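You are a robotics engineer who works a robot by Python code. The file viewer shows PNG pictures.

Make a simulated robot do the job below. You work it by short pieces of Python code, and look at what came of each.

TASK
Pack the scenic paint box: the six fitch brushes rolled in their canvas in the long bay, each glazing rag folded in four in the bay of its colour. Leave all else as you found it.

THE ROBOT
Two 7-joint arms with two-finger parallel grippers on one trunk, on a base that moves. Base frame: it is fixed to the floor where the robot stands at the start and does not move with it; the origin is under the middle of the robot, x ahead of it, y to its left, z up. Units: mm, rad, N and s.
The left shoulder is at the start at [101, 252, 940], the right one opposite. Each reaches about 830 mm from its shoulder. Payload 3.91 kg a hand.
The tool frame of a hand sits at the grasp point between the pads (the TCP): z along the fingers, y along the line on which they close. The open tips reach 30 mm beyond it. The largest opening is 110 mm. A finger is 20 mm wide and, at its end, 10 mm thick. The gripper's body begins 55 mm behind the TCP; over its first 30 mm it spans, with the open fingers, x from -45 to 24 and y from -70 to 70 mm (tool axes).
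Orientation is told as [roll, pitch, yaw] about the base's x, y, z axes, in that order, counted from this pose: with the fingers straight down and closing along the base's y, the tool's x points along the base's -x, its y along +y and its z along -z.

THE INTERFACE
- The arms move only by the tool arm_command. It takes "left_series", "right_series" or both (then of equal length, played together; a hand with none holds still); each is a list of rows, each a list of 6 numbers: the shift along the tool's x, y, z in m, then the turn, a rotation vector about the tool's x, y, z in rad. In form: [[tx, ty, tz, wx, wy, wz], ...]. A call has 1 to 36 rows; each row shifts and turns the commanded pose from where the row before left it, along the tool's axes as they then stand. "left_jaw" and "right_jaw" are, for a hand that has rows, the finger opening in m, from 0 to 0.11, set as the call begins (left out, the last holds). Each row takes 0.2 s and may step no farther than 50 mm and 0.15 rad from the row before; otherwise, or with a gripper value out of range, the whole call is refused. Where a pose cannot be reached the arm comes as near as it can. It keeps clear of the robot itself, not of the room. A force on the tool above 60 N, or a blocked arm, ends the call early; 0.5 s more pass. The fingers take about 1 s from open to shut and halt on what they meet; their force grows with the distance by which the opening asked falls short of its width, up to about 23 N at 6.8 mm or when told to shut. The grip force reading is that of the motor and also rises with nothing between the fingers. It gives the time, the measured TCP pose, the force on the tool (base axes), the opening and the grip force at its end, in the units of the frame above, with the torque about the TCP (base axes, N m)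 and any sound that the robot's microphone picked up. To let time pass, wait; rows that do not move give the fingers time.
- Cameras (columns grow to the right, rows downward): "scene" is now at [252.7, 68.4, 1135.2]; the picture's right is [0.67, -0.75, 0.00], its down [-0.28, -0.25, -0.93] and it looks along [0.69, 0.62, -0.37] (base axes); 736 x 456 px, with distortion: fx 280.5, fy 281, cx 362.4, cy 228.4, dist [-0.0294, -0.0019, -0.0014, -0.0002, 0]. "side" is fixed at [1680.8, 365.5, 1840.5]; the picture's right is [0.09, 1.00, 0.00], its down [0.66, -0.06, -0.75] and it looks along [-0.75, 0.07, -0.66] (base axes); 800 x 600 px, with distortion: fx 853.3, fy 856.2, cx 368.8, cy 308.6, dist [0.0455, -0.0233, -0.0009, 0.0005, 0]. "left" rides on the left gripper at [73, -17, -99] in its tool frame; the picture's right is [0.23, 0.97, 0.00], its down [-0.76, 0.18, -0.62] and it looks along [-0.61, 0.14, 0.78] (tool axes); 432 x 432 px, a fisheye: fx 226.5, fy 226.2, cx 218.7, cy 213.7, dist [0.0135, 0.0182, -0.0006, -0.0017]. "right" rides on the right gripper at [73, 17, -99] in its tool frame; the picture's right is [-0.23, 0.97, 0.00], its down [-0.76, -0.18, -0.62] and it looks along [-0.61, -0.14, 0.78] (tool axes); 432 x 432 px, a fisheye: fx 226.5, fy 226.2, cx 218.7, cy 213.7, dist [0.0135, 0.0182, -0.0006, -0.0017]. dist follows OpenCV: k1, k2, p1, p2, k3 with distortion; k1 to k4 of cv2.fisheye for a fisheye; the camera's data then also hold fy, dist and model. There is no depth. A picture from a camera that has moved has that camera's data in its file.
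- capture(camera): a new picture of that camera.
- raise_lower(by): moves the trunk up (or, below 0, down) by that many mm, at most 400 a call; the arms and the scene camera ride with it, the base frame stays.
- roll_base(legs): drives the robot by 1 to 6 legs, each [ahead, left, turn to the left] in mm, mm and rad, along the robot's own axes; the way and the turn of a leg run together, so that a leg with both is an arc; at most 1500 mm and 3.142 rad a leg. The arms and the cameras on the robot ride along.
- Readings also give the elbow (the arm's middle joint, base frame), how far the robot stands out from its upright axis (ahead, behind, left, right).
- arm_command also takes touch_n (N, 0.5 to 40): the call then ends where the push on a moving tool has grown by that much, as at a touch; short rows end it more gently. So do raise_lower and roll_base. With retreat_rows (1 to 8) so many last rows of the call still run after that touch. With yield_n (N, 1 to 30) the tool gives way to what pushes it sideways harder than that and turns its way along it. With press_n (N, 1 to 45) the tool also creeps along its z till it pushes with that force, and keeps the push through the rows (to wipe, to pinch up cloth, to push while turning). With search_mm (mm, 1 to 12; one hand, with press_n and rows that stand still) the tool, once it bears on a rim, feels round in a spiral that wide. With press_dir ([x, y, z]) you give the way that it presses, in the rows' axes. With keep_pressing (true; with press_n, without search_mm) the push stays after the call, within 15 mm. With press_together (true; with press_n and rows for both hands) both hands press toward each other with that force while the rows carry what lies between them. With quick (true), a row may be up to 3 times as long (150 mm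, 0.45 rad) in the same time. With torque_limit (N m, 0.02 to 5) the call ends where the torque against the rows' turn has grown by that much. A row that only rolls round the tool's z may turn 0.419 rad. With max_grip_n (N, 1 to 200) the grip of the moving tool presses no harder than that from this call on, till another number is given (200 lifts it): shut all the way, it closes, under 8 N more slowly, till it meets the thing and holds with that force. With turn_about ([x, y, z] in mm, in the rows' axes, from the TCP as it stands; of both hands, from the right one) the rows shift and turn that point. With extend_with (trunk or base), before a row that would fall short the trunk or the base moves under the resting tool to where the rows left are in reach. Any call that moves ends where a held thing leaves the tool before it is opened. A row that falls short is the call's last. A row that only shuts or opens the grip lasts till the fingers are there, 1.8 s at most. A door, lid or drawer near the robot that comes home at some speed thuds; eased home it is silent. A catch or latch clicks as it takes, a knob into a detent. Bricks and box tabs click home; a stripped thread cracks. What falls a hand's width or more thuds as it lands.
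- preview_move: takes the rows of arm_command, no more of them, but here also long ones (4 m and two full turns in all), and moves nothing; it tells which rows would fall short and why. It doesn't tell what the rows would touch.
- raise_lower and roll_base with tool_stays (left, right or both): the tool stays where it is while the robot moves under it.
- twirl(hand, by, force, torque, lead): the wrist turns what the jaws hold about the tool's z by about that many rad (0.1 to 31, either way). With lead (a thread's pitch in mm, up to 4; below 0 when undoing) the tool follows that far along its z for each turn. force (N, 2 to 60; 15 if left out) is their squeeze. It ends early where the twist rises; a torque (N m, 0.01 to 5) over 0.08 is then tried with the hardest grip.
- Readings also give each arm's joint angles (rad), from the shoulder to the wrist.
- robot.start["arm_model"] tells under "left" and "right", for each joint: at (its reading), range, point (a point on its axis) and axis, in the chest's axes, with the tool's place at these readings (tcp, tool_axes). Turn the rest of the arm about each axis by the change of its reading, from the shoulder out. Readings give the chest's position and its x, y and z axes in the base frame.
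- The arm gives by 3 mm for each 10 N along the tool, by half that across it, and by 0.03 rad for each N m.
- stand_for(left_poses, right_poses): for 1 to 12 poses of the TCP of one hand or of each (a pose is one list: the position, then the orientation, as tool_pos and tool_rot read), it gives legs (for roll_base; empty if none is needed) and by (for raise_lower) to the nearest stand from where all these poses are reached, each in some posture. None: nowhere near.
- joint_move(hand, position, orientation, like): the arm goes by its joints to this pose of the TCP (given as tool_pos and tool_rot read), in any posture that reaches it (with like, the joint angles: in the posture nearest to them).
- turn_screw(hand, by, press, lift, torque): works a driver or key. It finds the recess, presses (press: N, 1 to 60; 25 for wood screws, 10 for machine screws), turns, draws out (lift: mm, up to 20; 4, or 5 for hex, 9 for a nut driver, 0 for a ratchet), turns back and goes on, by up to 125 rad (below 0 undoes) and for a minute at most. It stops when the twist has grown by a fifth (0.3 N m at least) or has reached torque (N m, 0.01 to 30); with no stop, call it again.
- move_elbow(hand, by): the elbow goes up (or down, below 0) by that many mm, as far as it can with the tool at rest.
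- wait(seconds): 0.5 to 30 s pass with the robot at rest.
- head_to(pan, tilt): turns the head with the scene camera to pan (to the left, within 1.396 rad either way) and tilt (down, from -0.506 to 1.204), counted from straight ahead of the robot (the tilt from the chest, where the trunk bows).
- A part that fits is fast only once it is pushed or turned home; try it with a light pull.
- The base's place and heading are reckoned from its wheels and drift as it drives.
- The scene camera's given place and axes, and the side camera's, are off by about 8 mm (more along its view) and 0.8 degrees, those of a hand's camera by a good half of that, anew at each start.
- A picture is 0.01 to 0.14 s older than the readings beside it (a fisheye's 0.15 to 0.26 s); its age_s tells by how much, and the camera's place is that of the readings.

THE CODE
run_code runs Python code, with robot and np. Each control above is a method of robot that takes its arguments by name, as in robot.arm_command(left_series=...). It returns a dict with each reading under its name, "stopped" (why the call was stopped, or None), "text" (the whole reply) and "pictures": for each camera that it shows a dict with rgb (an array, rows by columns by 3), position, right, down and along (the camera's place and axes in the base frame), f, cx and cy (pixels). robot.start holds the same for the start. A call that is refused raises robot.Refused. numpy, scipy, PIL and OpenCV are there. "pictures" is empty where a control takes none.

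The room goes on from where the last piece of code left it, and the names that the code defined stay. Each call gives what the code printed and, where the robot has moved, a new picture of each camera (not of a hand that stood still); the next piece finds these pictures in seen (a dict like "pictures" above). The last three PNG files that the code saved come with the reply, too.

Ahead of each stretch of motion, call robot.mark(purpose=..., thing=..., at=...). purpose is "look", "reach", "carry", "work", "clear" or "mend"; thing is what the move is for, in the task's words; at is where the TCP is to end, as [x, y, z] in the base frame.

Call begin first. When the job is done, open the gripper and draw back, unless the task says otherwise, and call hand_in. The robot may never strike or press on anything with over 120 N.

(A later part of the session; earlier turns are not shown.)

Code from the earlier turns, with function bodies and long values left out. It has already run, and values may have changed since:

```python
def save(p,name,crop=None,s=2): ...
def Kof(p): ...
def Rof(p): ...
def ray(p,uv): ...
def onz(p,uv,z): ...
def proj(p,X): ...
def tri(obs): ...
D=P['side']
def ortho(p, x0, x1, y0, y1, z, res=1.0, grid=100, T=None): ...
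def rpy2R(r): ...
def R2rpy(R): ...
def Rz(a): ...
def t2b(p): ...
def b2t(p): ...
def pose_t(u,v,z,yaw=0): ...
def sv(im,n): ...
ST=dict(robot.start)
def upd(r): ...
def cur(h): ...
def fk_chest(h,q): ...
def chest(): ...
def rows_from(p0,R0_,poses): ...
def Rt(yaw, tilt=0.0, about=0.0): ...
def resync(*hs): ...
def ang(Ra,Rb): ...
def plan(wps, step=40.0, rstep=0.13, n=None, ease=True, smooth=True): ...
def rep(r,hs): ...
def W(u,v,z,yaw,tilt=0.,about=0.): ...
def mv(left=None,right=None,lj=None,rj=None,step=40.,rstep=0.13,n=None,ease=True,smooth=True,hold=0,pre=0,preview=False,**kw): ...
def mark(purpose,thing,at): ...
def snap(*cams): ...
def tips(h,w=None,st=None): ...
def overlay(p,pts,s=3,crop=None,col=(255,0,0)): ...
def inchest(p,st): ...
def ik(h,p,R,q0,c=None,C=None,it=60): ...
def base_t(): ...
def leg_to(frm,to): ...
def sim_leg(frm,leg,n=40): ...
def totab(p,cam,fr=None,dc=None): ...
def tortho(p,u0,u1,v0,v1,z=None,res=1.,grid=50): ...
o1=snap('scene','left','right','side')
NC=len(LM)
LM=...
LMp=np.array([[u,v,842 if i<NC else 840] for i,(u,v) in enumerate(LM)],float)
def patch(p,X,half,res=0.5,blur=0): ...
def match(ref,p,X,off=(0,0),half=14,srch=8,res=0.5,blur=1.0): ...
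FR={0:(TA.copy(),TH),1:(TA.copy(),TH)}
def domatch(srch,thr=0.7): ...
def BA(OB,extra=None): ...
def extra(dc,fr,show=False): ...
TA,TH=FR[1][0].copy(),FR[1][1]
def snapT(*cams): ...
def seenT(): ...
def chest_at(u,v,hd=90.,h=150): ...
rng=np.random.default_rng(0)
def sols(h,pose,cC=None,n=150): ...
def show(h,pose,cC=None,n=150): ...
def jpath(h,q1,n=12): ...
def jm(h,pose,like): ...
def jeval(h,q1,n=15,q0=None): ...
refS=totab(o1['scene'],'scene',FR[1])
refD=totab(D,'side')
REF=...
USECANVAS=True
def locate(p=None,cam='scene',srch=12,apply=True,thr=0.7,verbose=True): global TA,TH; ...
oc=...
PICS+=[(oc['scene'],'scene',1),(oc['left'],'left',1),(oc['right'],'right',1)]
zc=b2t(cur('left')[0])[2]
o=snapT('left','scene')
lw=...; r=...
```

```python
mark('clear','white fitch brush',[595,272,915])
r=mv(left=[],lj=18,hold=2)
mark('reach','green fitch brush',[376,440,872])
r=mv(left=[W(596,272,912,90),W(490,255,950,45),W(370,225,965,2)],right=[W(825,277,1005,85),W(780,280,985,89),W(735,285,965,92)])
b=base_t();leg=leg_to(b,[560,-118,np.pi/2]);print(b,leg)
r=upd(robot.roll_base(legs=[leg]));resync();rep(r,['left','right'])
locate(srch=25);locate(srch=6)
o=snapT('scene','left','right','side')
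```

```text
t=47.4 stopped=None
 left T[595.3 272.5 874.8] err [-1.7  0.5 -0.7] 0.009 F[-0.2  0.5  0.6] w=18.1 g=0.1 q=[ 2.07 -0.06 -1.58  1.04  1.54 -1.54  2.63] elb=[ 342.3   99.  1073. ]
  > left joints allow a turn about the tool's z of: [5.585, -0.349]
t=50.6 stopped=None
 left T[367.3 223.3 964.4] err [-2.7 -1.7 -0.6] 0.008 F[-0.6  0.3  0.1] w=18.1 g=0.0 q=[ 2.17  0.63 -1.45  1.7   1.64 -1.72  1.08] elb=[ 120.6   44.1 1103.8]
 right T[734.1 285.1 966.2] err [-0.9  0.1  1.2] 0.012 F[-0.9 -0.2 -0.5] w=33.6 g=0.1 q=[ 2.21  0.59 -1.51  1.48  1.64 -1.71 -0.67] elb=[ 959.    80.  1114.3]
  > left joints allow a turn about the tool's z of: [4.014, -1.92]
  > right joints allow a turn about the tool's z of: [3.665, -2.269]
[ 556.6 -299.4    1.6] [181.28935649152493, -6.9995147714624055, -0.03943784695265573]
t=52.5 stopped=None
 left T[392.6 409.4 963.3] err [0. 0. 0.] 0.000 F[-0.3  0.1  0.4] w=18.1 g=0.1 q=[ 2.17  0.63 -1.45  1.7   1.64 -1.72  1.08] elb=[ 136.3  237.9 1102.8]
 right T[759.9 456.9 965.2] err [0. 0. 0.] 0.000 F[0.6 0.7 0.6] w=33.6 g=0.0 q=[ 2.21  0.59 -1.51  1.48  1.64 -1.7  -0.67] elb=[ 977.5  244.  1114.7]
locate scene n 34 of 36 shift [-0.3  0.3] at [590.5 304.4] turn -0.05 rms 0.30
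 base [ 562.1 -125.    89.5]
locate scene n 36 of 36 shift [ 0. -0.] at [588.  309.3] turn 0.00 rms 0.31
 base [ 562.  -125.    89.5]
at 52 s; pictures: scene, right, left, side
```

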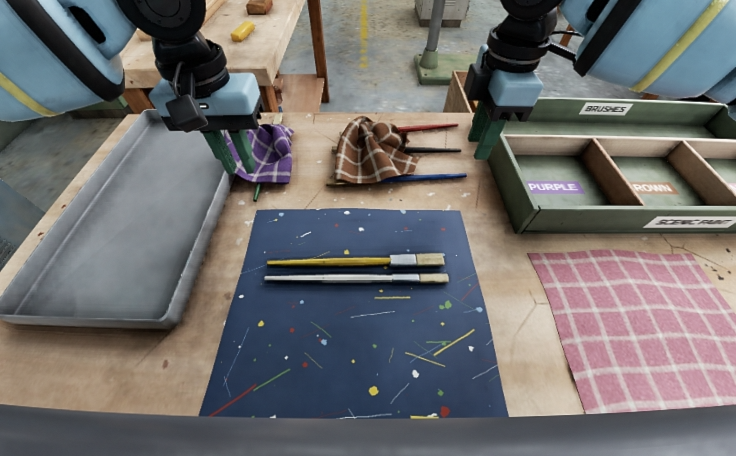

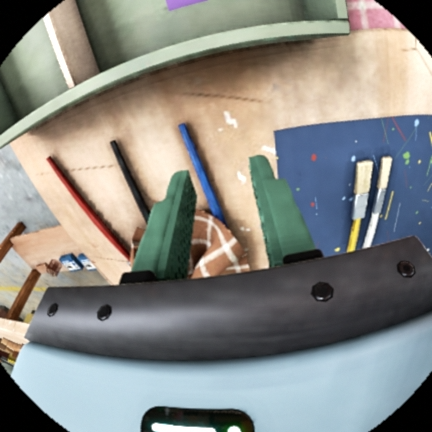

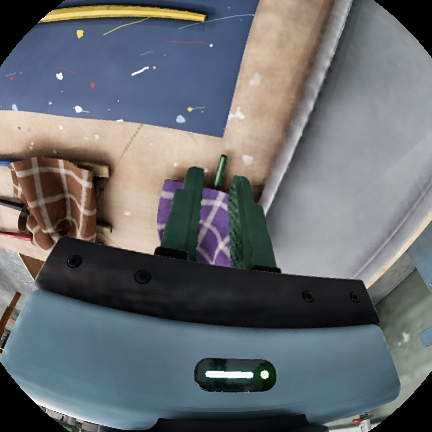

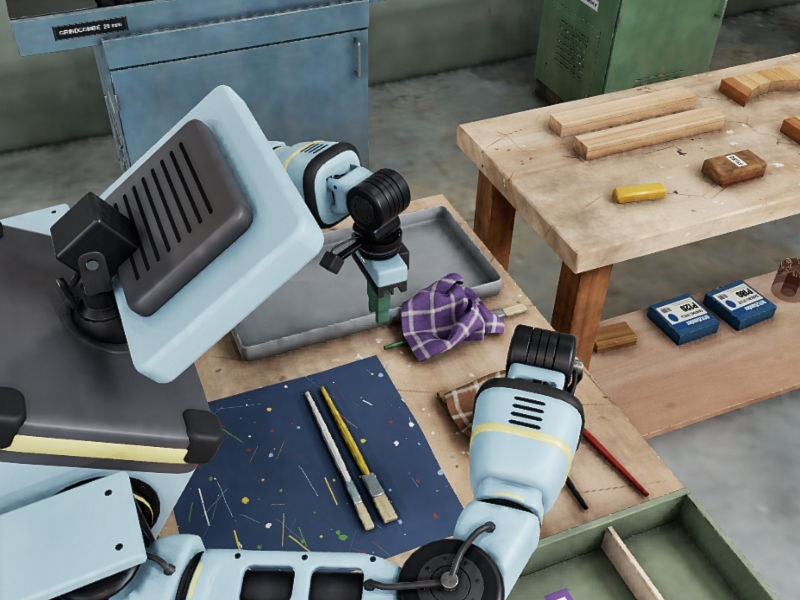

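```python
FR[2]=(TA.copy(),TH)
PICS+=[(o['scene']['raw'],'scene',2),(o['left']['raw'],'left',2),(o['right']['raw'],'right',2)]
OB=domatch(6,0.75);BA(OB,extra);TA,TH=FR[2][0].copy(),FR[2][1]
refS=totab(o1['scene'],'scene',FR[1]);refD=totab(D,'side')
REF=[(refD,LMp[i].copy(),i<NC) for i in range(len(LM))]+[(refS,np.array([u,v,840.]),False) for u,v in [(824,236),(1092,325),(1140,276),(1194,318),(1025,33),(1057,14),(1137,204),(1123,109),(432,16),(590,8)]]
o={c:totab(o[c]['raw'],c) for c in o}
sv(np.vstack([tortho(o['scene'],250,850,400,720,846,res=0.5),tortho(refD,250,850,400,720,846,res=0.5)]),'a.png')
sv(np.vstack([tortho(o['left'],250,850,400,720,846,res=0.5),tortho(o['right'],250,850,400,720,846,res=0.5)]),'b.png')
sv(overlay(refD,None,5,(370,250,660,540)),'c.png')
```

```text
0 scene 0 26 [-0.3  0.1  0. ]
1 left 0 4 [-0.2  0.6  0. ]
2 right 0 4 [-0.9 -1.3  0. ]
3 left 0 1 [-1.9 -4.6  0. ]
4 scene 0 22 [ 0.5 -0.   0. ]
5 left 0 4 [-1.9  1.6  0. ]
6 right 0 4 [ 0.4 -0.2  0. ]
7 scene 1 42 [-0.  -0.1  0. ]
8 right 1 37 [-0.3 -0.   0. ]
9 left 1 6 [1. 0. 0.]
10 scene 1 31 [-0.  -0.1  0. ]
11 left 1 9 [1.2 0.7 0. ]
12 right 1 7 [3.2 1.1 0. ]
13 scene 2 31 [-0.1 -0.   0. ]
14 left 2 13 [0.2 4.8 0. ]
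15 right 2 8 [2. 3. 0.]
0 scene 26 rms px 0.19 med 0.12
1 left 4 rms px 0.59 med 0.21
2 right 4 rms px 0.49 med 0.29
3 left 1 rms px 1.57 med 1.57
4 scene 22 rms px 0.15 med 0.09
5 left 4 rms px 0.38 med 0.32
6 right 4 rms px 0.28 med 0.29
7 scene 42 rms px 0.23 med 0.12
8 right 37 rms px 0.20 med 0.12
9 left 6 rms px 0.55 med 0.33
10 scene 31 rms px 0.19 med 0.10
11 left 9 rms px 0.27 med 0.07
12 right 7 rms px 0.22 med 0.11
13 scene 31 rms px 0.26 med 0.20
14 left 13 rms px 0.48 med 0.39
15 right 8 rms px 0.24 med 0.10
scene [13.1  5.8  8.9] [0.1 0.  0.1]
left [ 1.5 -0.9 -3.7] [-0.1  0.2  0.1]
right [-0.9 -1.  15.1] [-0.6  0.1 -0.3]
side [ 1.7 -2.1  3.1] [0.2 0.1 0.2]
1 [392.9 -33.    0. ] 17.061981225879382
2 [392.  -32.8   0. ] 17.053950453961413
canvas z 841.2021902416883
at 52 s; pictures: a.png, b.png, c.png
```

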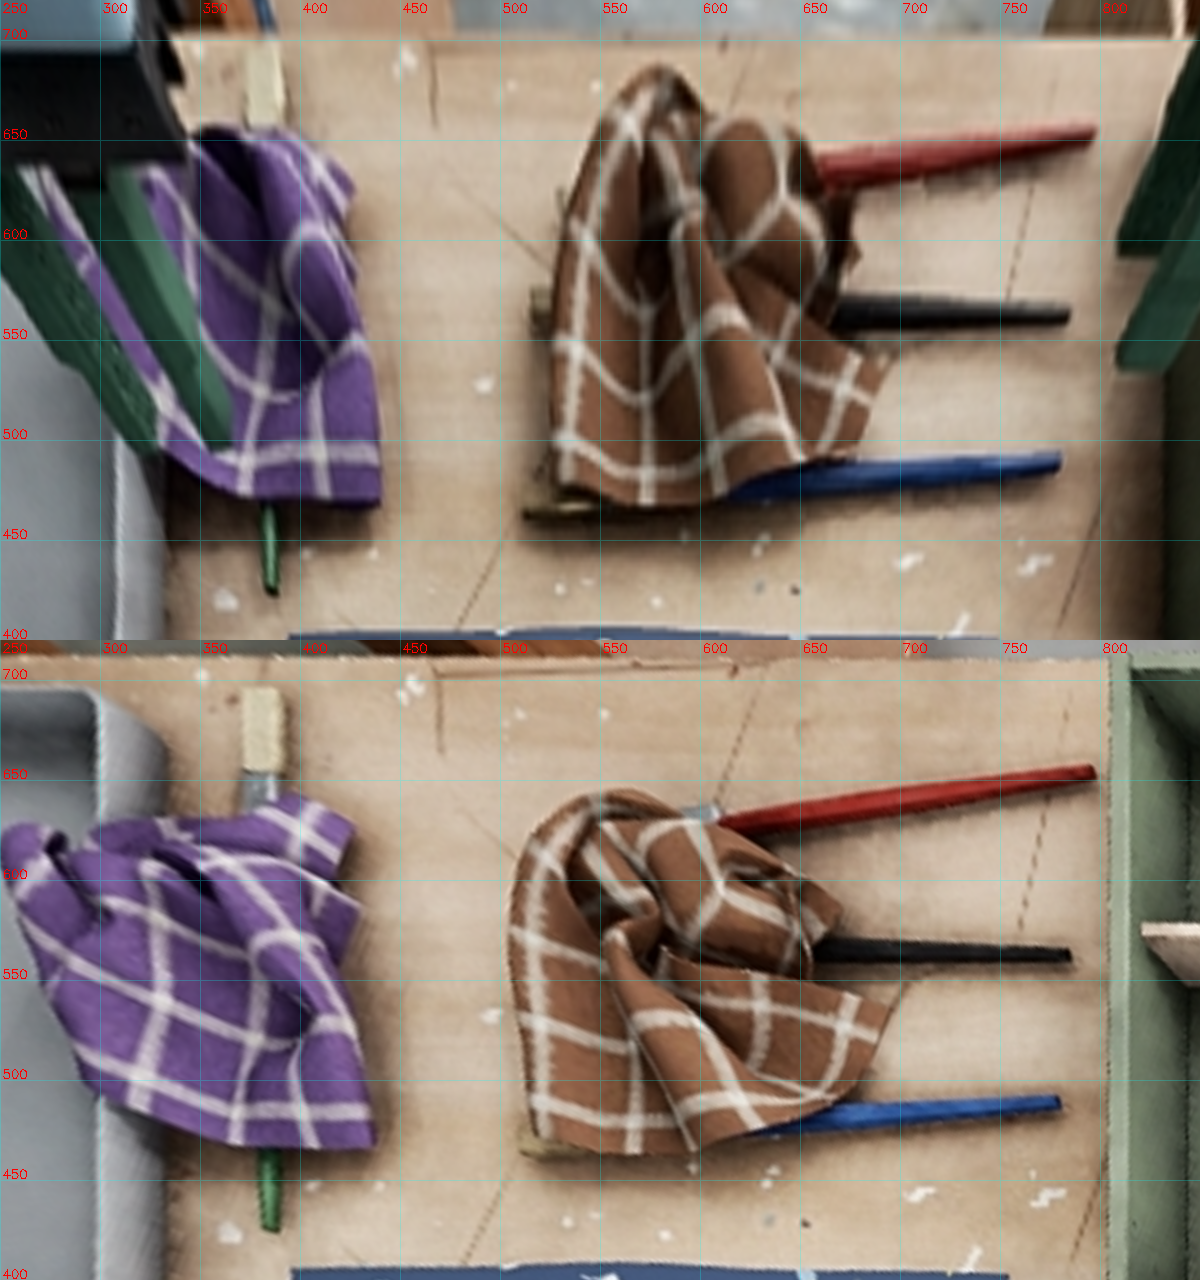

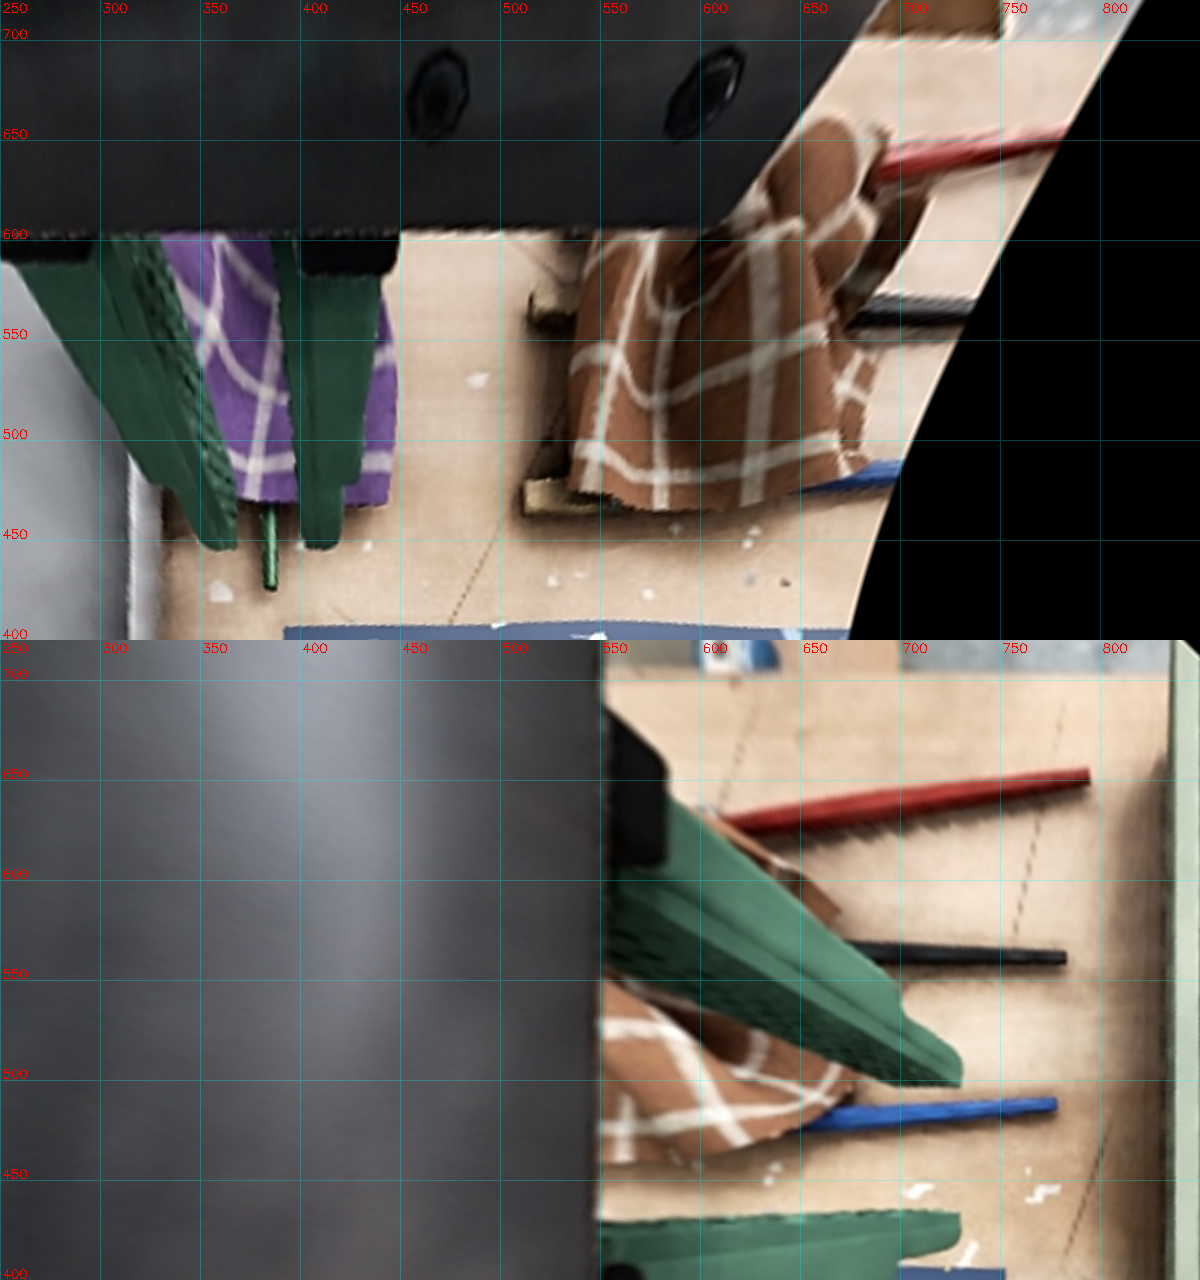

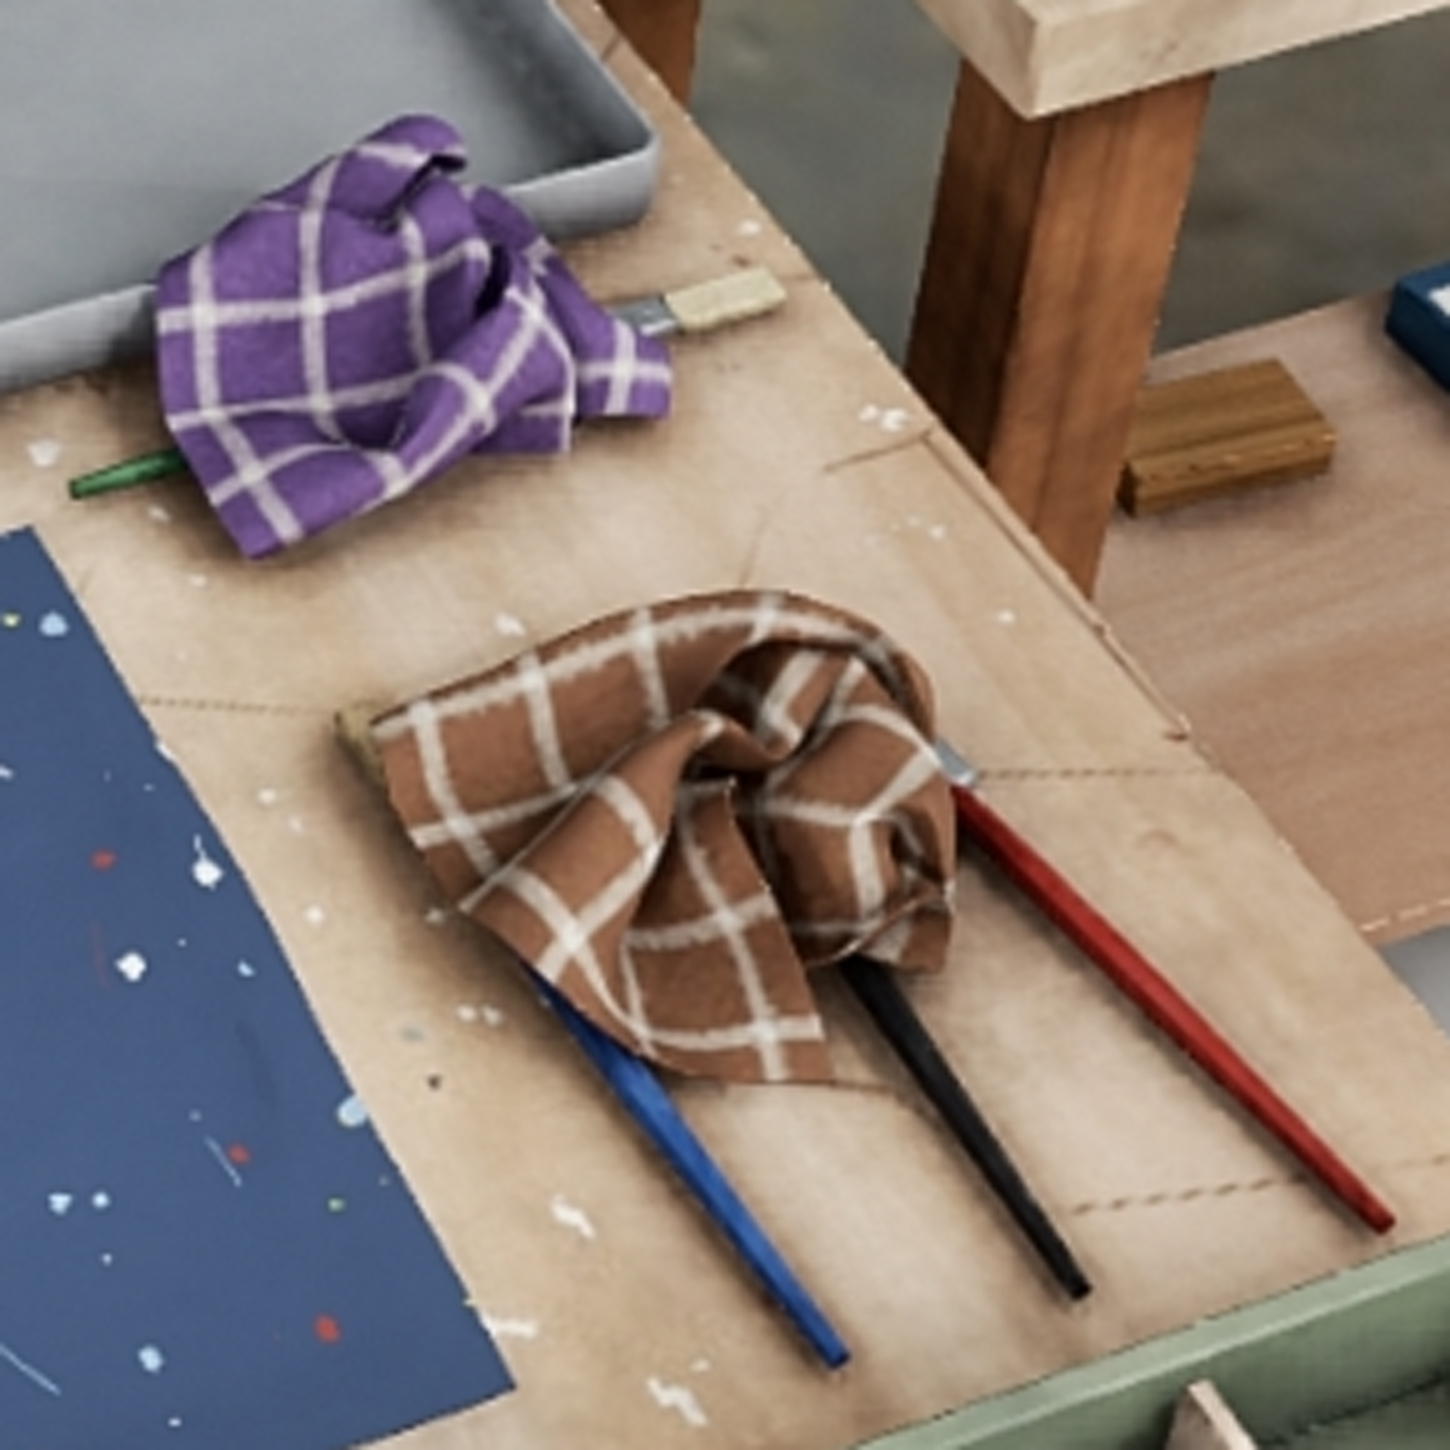

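```python
resync()
mark('reach','green and blue fitch brushes',[384,447,872])
r=mv(left=[W(384,447,915,0.8),W(384,447,876,0.8)],right=[W(707,484,915,94.2),W(707,484,876,94.2)],lj=30,rj=30,step=30)
o=snapT('left','right')
sv(np.hstack([tortho(o['left'],300,470,380,520,845,res=0.3,grid=20),tortho(o['right'],640,810,420,560,845,res=0.3,grid=20)]),'a.png')
```

```text
t=53.9 stopped=None
 left T[383.1 446.7 877.6] err [-0.9 -0.3  1.6] 0.006 F[0.2 0.2 0.4] w=30.3 g=0.1 q=[ 2.03  0.6  -1.5   1.55  1.5  -1.59  0.96] elb=[ 151.6  242.4 1062.5]
 right T[708.8 486.  877. ] err [1.8 2.  1. ] 0.003 F[0.9 0.1 0.2] w=29.6 g=0.0 q=[ 2.07  0.42 -1.56  1.3   1.54 -1.55 -0.76] elb=[ 927.   267.  1073.9]
  > left joints allow a turn about the tool's z of: [3.84, -2.094]
  > right joints allow a turn about the tool's z of: [3.665, -2.094]
at 54 s; pictures: scene, right, left, side, a.png
```

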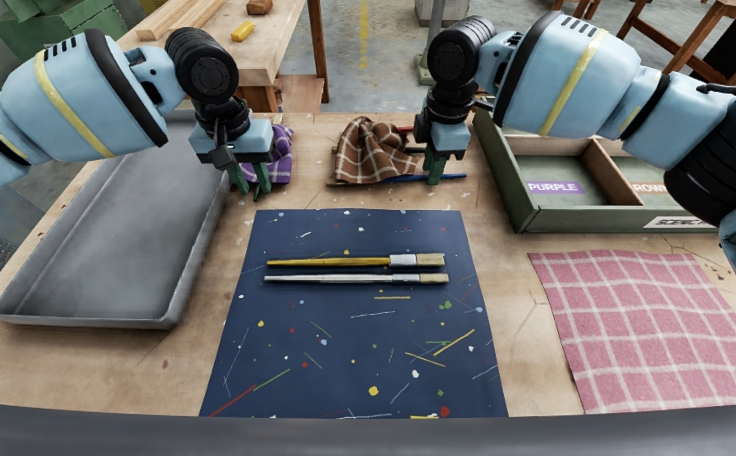

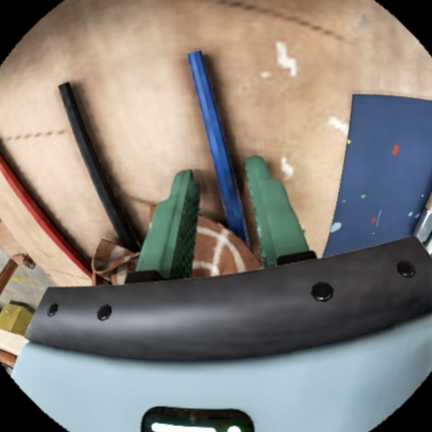

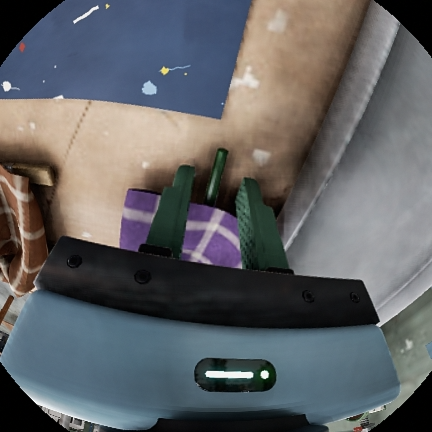

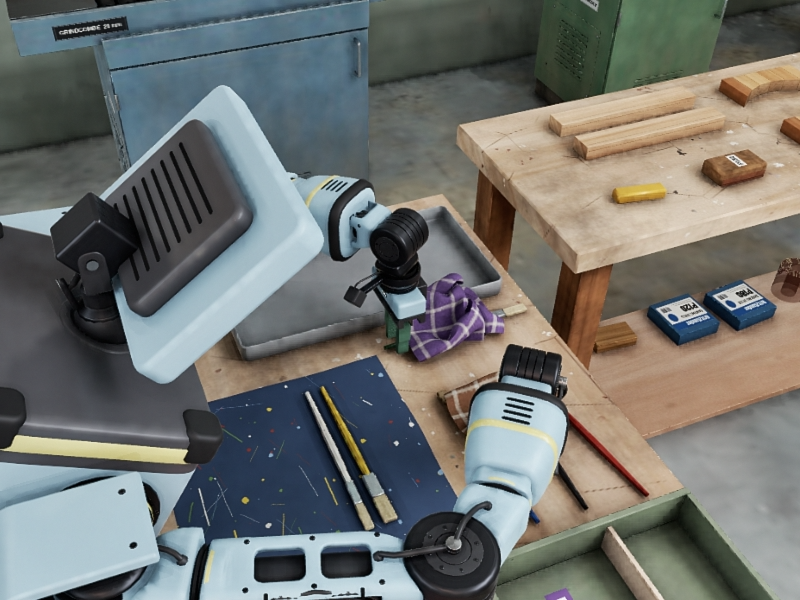

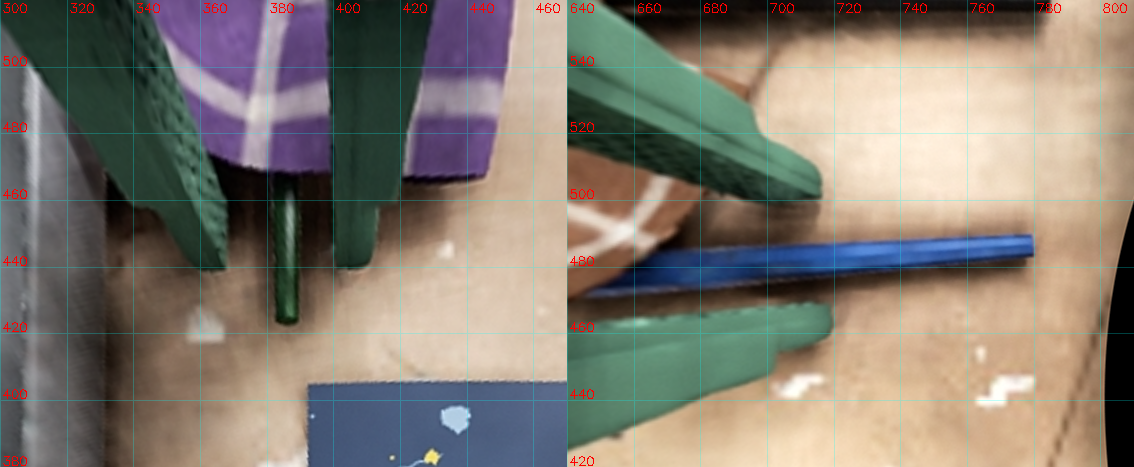

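```python
r=mv(left=[W(385.5,445,871.5,0.8)],right=[W(706,481.5,871.5,94.2)],n=2)
r=mv(left=[],right=[],lj=0,rj=0,hold=3)
if ST['left_grip_width']>3 and ST['right_grip_width']>3:
    mark('carry','green and blue fitch brushes',[458,292,890])
    r=mv(left=[W(384,385,873,0.8),W(382,320,875,0.8)],right=[W(722,462,872.5,94.2),W(735,432,874,93)],step=18)
    o=snapT('left','right','scene')
    sv(tortho(o['scene'],250,850,250,720,846,res=0.5),'a.png')
```

```text
t=54.8 stopped=None
 left T[384.8 445.5 873.9] err [-0.7  0.5  2.4] 0.006 F[-0.9 -0.1  0.4] w=30.3 g=0.0 q=[ 2.04  0.6  -1.52  1.55  1.51 -1.57  0.96] elb=[ 152.1  242.8 1062.6]
 right T[706.2 482.1 871.5] err [0.2 0.6 0. ] 0.003 F[ 0.1  0.2 -0.2] w=29.6 g=0.0 q=[ 2.07  0.42 -1.56  1.31  1.54 -1.55 -0.76] elb=[ 926.5  268.7 1067.7]
  > left joints allow a turn about the tool's z of: [3.84, -2.094]
  > right joints allow a turn about the tool's z of: [3.665, -2.094]
t=56.1 stopped=None
 left T[384.8 445.4 873.9] err [-0.7  0.4  2.4] 0.006 F[ 0.1 -0.2  0.7] w=11.5 g=22.9 q=[ 2.04  0.6  -1.52  1.55  1.51 -1.57  0.96] elb=[ 152.1  242.8 1062.6]
 right T[706.2 482.1 871.5] err [0.2 0.6 0. ] 0.003 F[-0.1 -0.5  0.6] w=11.4 g=22.6 q=[ 2.07  0.42 -1.56  1.31  1.53 -1.55 -0.75] elb=[ 926.5  268.7 1067.7]
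  > left joints allow a turn about the tool's z of: [3.84, -2.094]
  > right joints allow a turn about the tool's z of: [3.665, -2.094]
t=58.2 stopped=None
 left T[380.9 321.8 875.6] err [-1.1  1.8  0.6] 0.006 F[ 0.3 -0.2  0.3] w=11.5 g=23.2 q=[ 2.02  0.81 -1.53  2.08  1.51 -1.58  1.29] elb=[  92.5  203.6 1062.1]
 right T[735.9 432.1 872.7] err [ 0.9  0.1 -1.3] 0.006 F[-0.9  0.3  0. ] w=11.4 g=23.0 q=[ 2.06  0.59 -1.57  1.6   1.53 -1.55 -0.61] elb=[ 984.   242.6 1069.1]
  > left joints allow a turn about the tool's z of: [4.189, -1.745]
  > right joints allow a turn about the tool's z of: [3.665, -2.269]
at 58 s; pictures: scene, right, left, side, a.png
```

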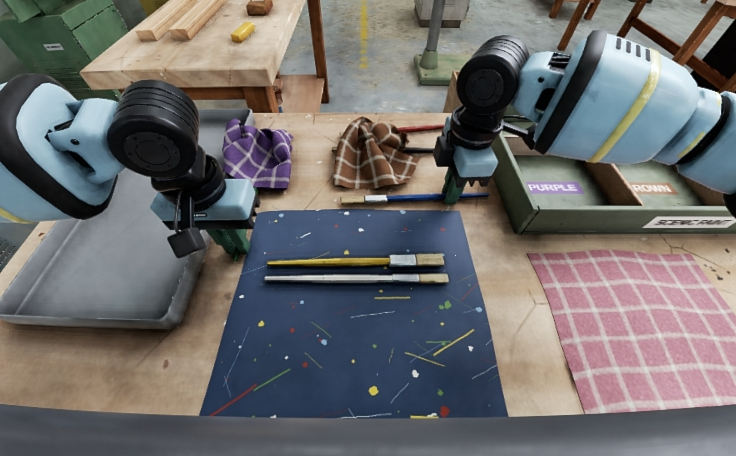

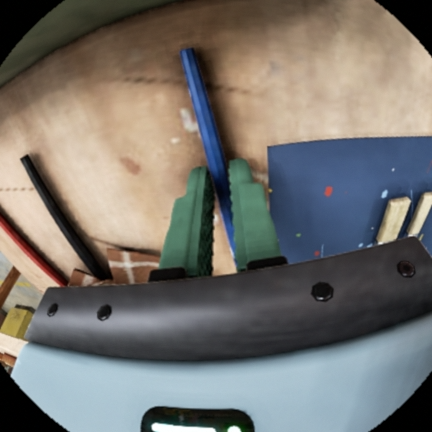

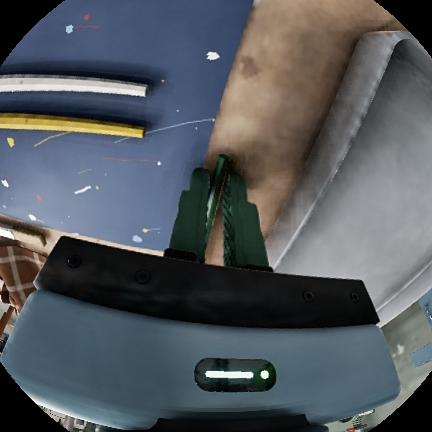

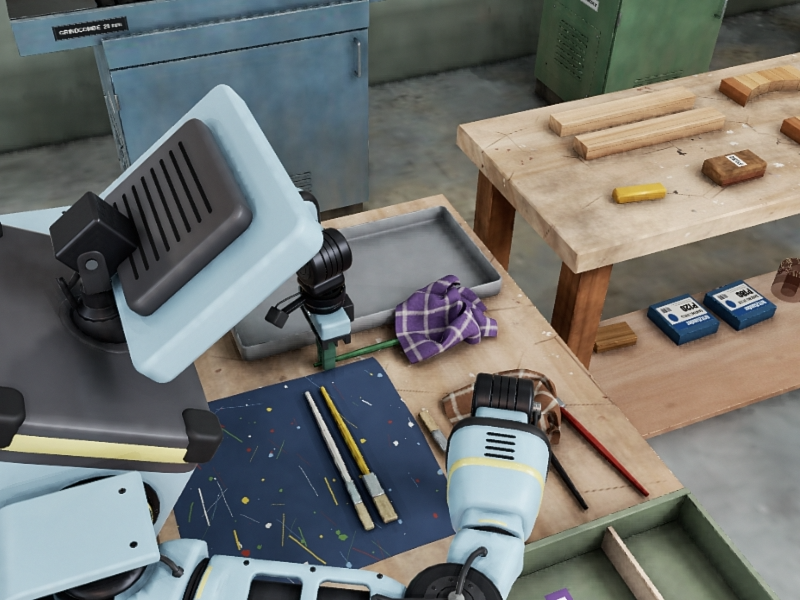

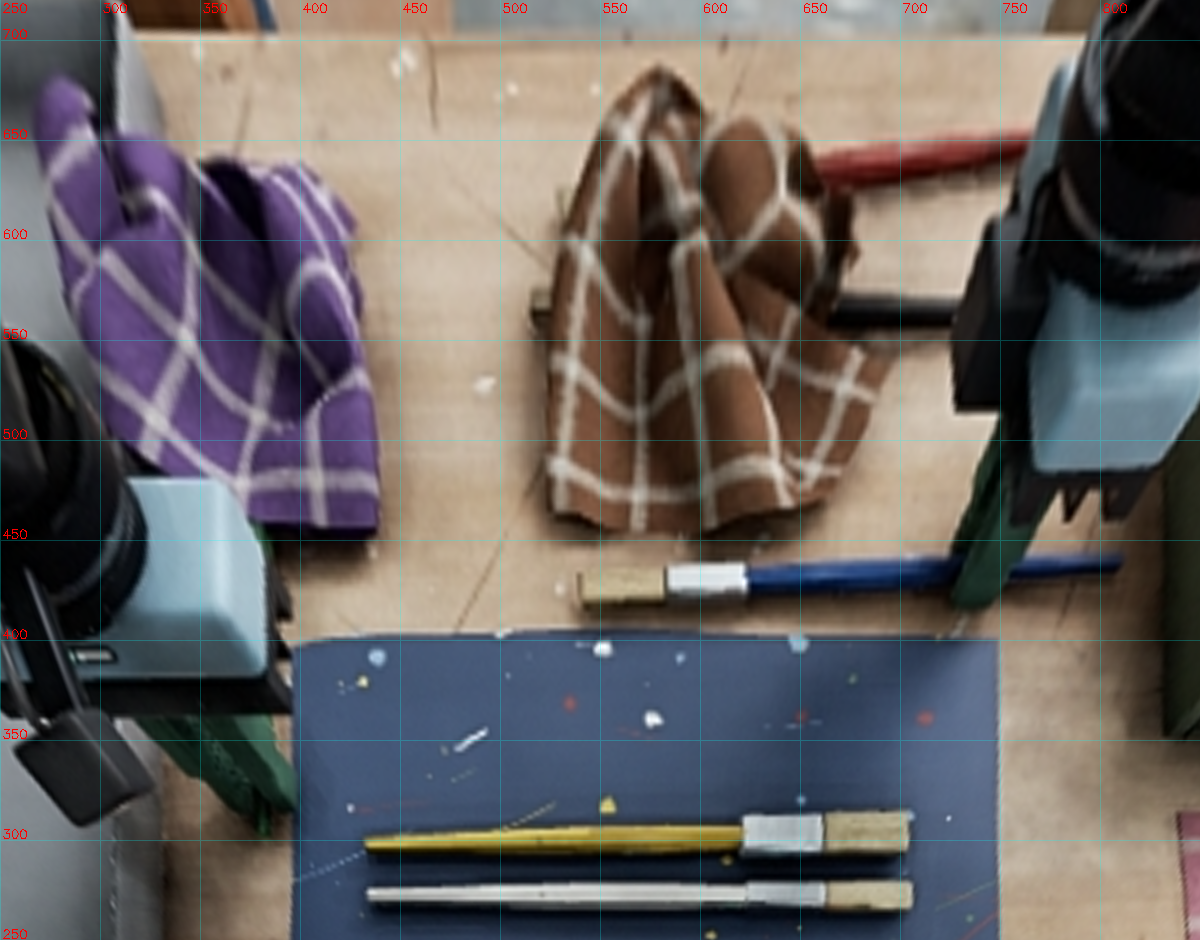

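```python
lw=[W(377,280,880,0),W(374,235,882,0),W(372,195,885,0)]
rw=[W(722,410,905,92),W(645,305,912,90),W(630,286.5,886,90)]
r=mv(left=lw,right=rw,preview=True,step=28)
if 'short' not in r['text']:
    r=mv(left=lw,right=rw,step=28)
    o=snapT('left','right','scene')
    sv(np.vstack([tortho(o['scene'],250,850,200,520,846,res=0.5),tortho(o['right'],250,850,200,400,850,res=0.5)]),'a.png')
```

```text
9 rows: left hand would fall short: row 9 (row 9: joint 4 at its end (1 is at the shoulder); short by 6.0 mm and 0.0 rad; the last pose is in reach with the trunk moved by 50.0 mm; with extend_with the robot looks for a place from which the rows are in reach)
at 58 s; pictures: scene, side
```

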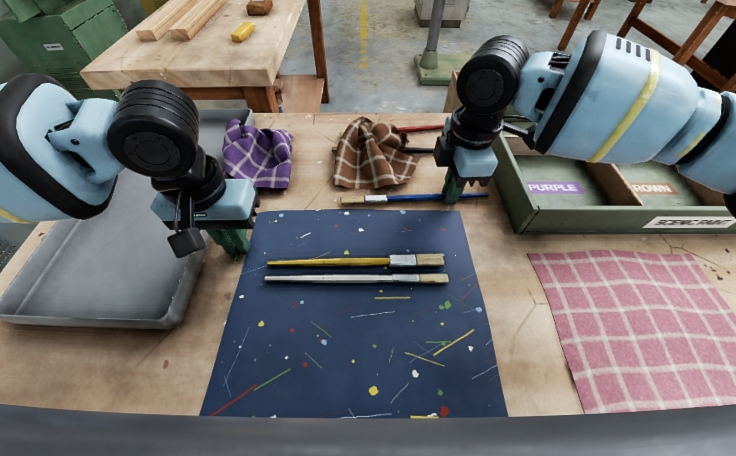

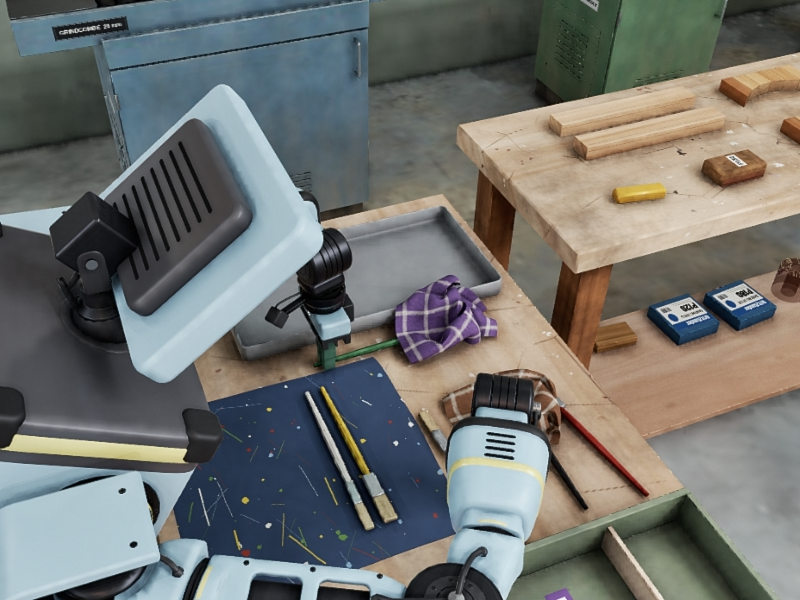

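```python
lw=[W(377,280,882,0,-1.2),W(374,235,893,0,-3.6),W(372,194,904,0,-6)]
r=mv(left=lw,right=rw,preview=True,step=28)
if 'short' not in r['text']:
    r=mv(left=lw,right=rw,step=28)
    o=snapT('left','right','scene')
    sv(np.vstack([tortho(o['scene'],250,850,200,520,846,res=0.5),tortho(o['right'],250,850,200,400,850,res=0.5)]),'a.png')
```

```text
9 rows: every row is in reach
t=60.6 stopped=None
 left T[371.8 196.  905.5] err [-0.2  2.   1.5] 0.004 F[ 0.3 -0.1 -0.5] w=11.5 g=23.2 q=[ 2.06  0.93 -1.48  2.47  1.7  -1.64  1.55] elb=[  65.6  176.3 1072.6]
 right T[630.2 285.5 884.6] err [ 0.2 -1.  -1.4] 0.007 F[-0.   0.5  0. ] w=11.4 g=23.3 q=[ 2.08  0.46 -1.56  2.05  1.54 -1.57  0.03] elb=[ 935.9  260.8 1072.8]
  > left joints allow a turn about the tool's z of: [4.538, -1.396]
  > right joints allow a turn about the tool's z of: [2.967, -2.967]
at 61 s; pictures: scene, right, left, side, a.png
```

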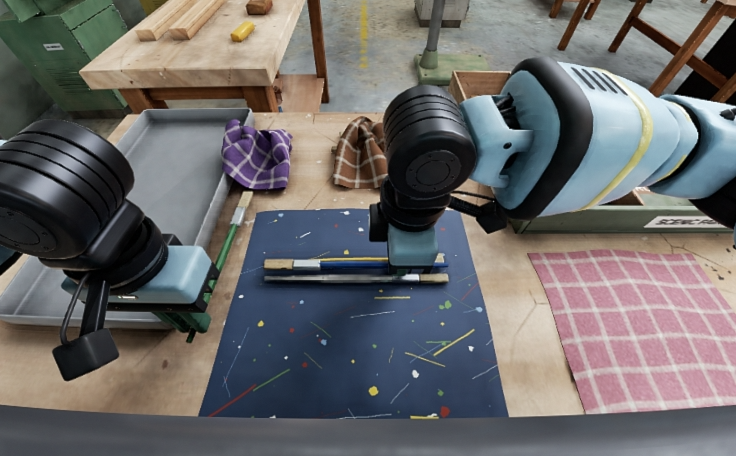

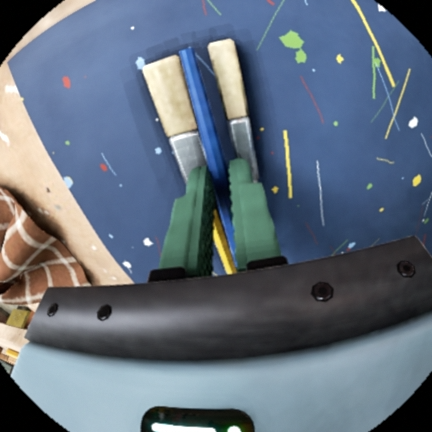

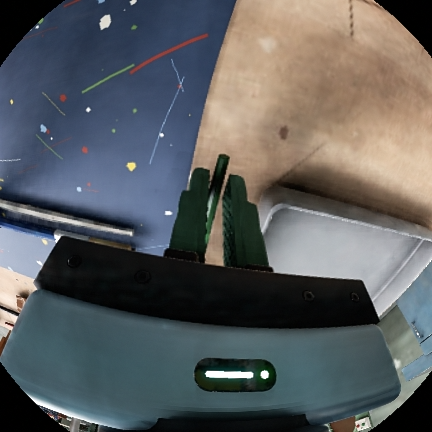

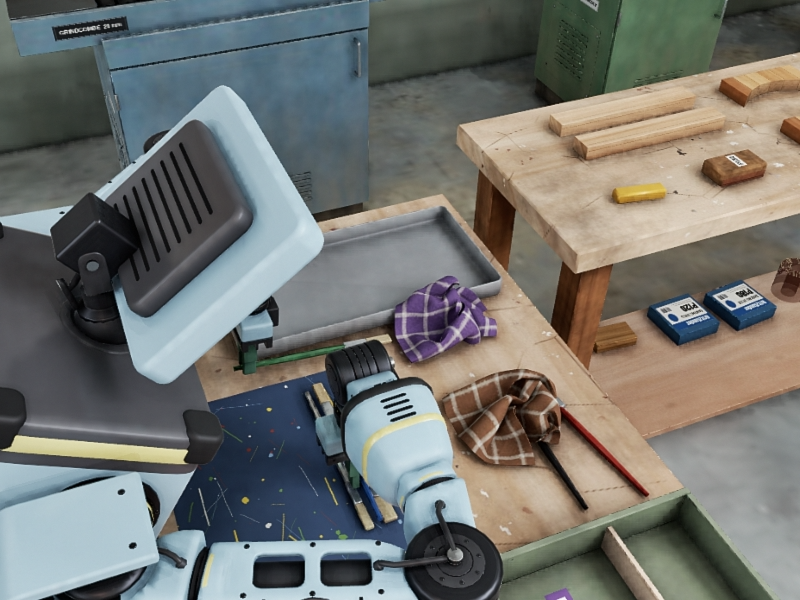

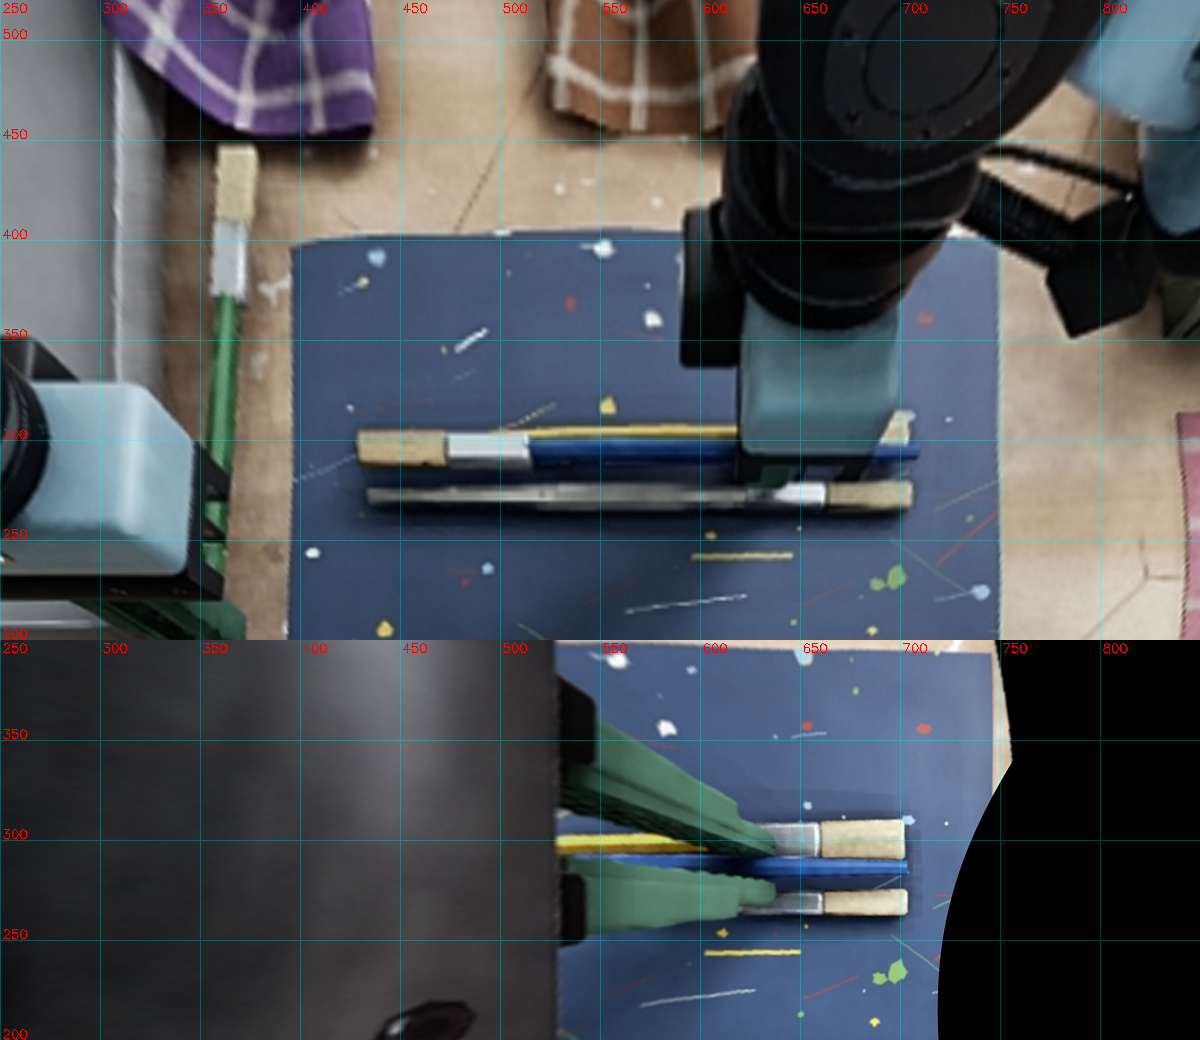

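```python
mark('clear','blue fitch brush',[630,287,915])
r=mv(right=[W(630,285.5,884.5,90)],rj=28,hold=1)
mark('carry','green fitch brush',[456,292,888])
lw=[W(378,203,935,-6,0),W(425,255,940,-55),W(456,292,912,-90),W(456,292,893,-90)]
rw=[W(640,305,925,90),W(705,490,945,89),W(724,564,915,88.3),W(724,564,880,88.3)]
r=mv(left=lw,right=rw,preview=True)
if 'short' not in r['text']:
    r=mv(left=lw,right=rw)
    o=snapT('left','right','scene','side')
    sv(np.vstack([tortho(o['scene'],250,850,200,400,855,res=0.5),tortho(o['side'],250,850,200,400,855,res=0.5),tortho(o['right'],250,850,500,700,845,res=0.5)]),'a.png')
```

```text
t=61.4 stopped=None
 right T[631.6 286.2 883.8] err [ 1.6  0.7 -0.7] 0.007 F[-0.2  1.1 -0.4] w=28.4 g=0.0 q=[ 2.08  0.46 -1.57  2.06  1.53 -1.57  0.03] elb=[ 944.   261.7 1073.2]
  > right joints allow a turn about the tool's z of: [2.967, -2.967]
15 rows: every row is in reach
t=64.8 stopped=None
 left T[455.  291.3 894.8] err [-1.  -0.7  1.8] 0.007 F[-0.4 -0.4 -0.2] w=11.5 g=23.1 q=[ 2.    0.6  -1.46  2.11  1.52 -1.66 -0.07] elb=[ 150.8  238.8 1058.2]
 right T[726.  565.2 879.4] err [ 2.   1.2 -0.6] 0.006 F[0.8 0.3 0.1] w=28.4 g=0.0 q=[ 2.06  0.19 -1.51  0.72  1.5  -1.57 -1.02] elb=[ 854.9  282.7 1072.9]
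  > left joints allow a turn about the tool's z of: [2.793, -2.967]
  > right joints allow a turn about the tool's z of: [4.014, -1.92]
at 65 s; pictures: scene, right, left, side, a.png
```

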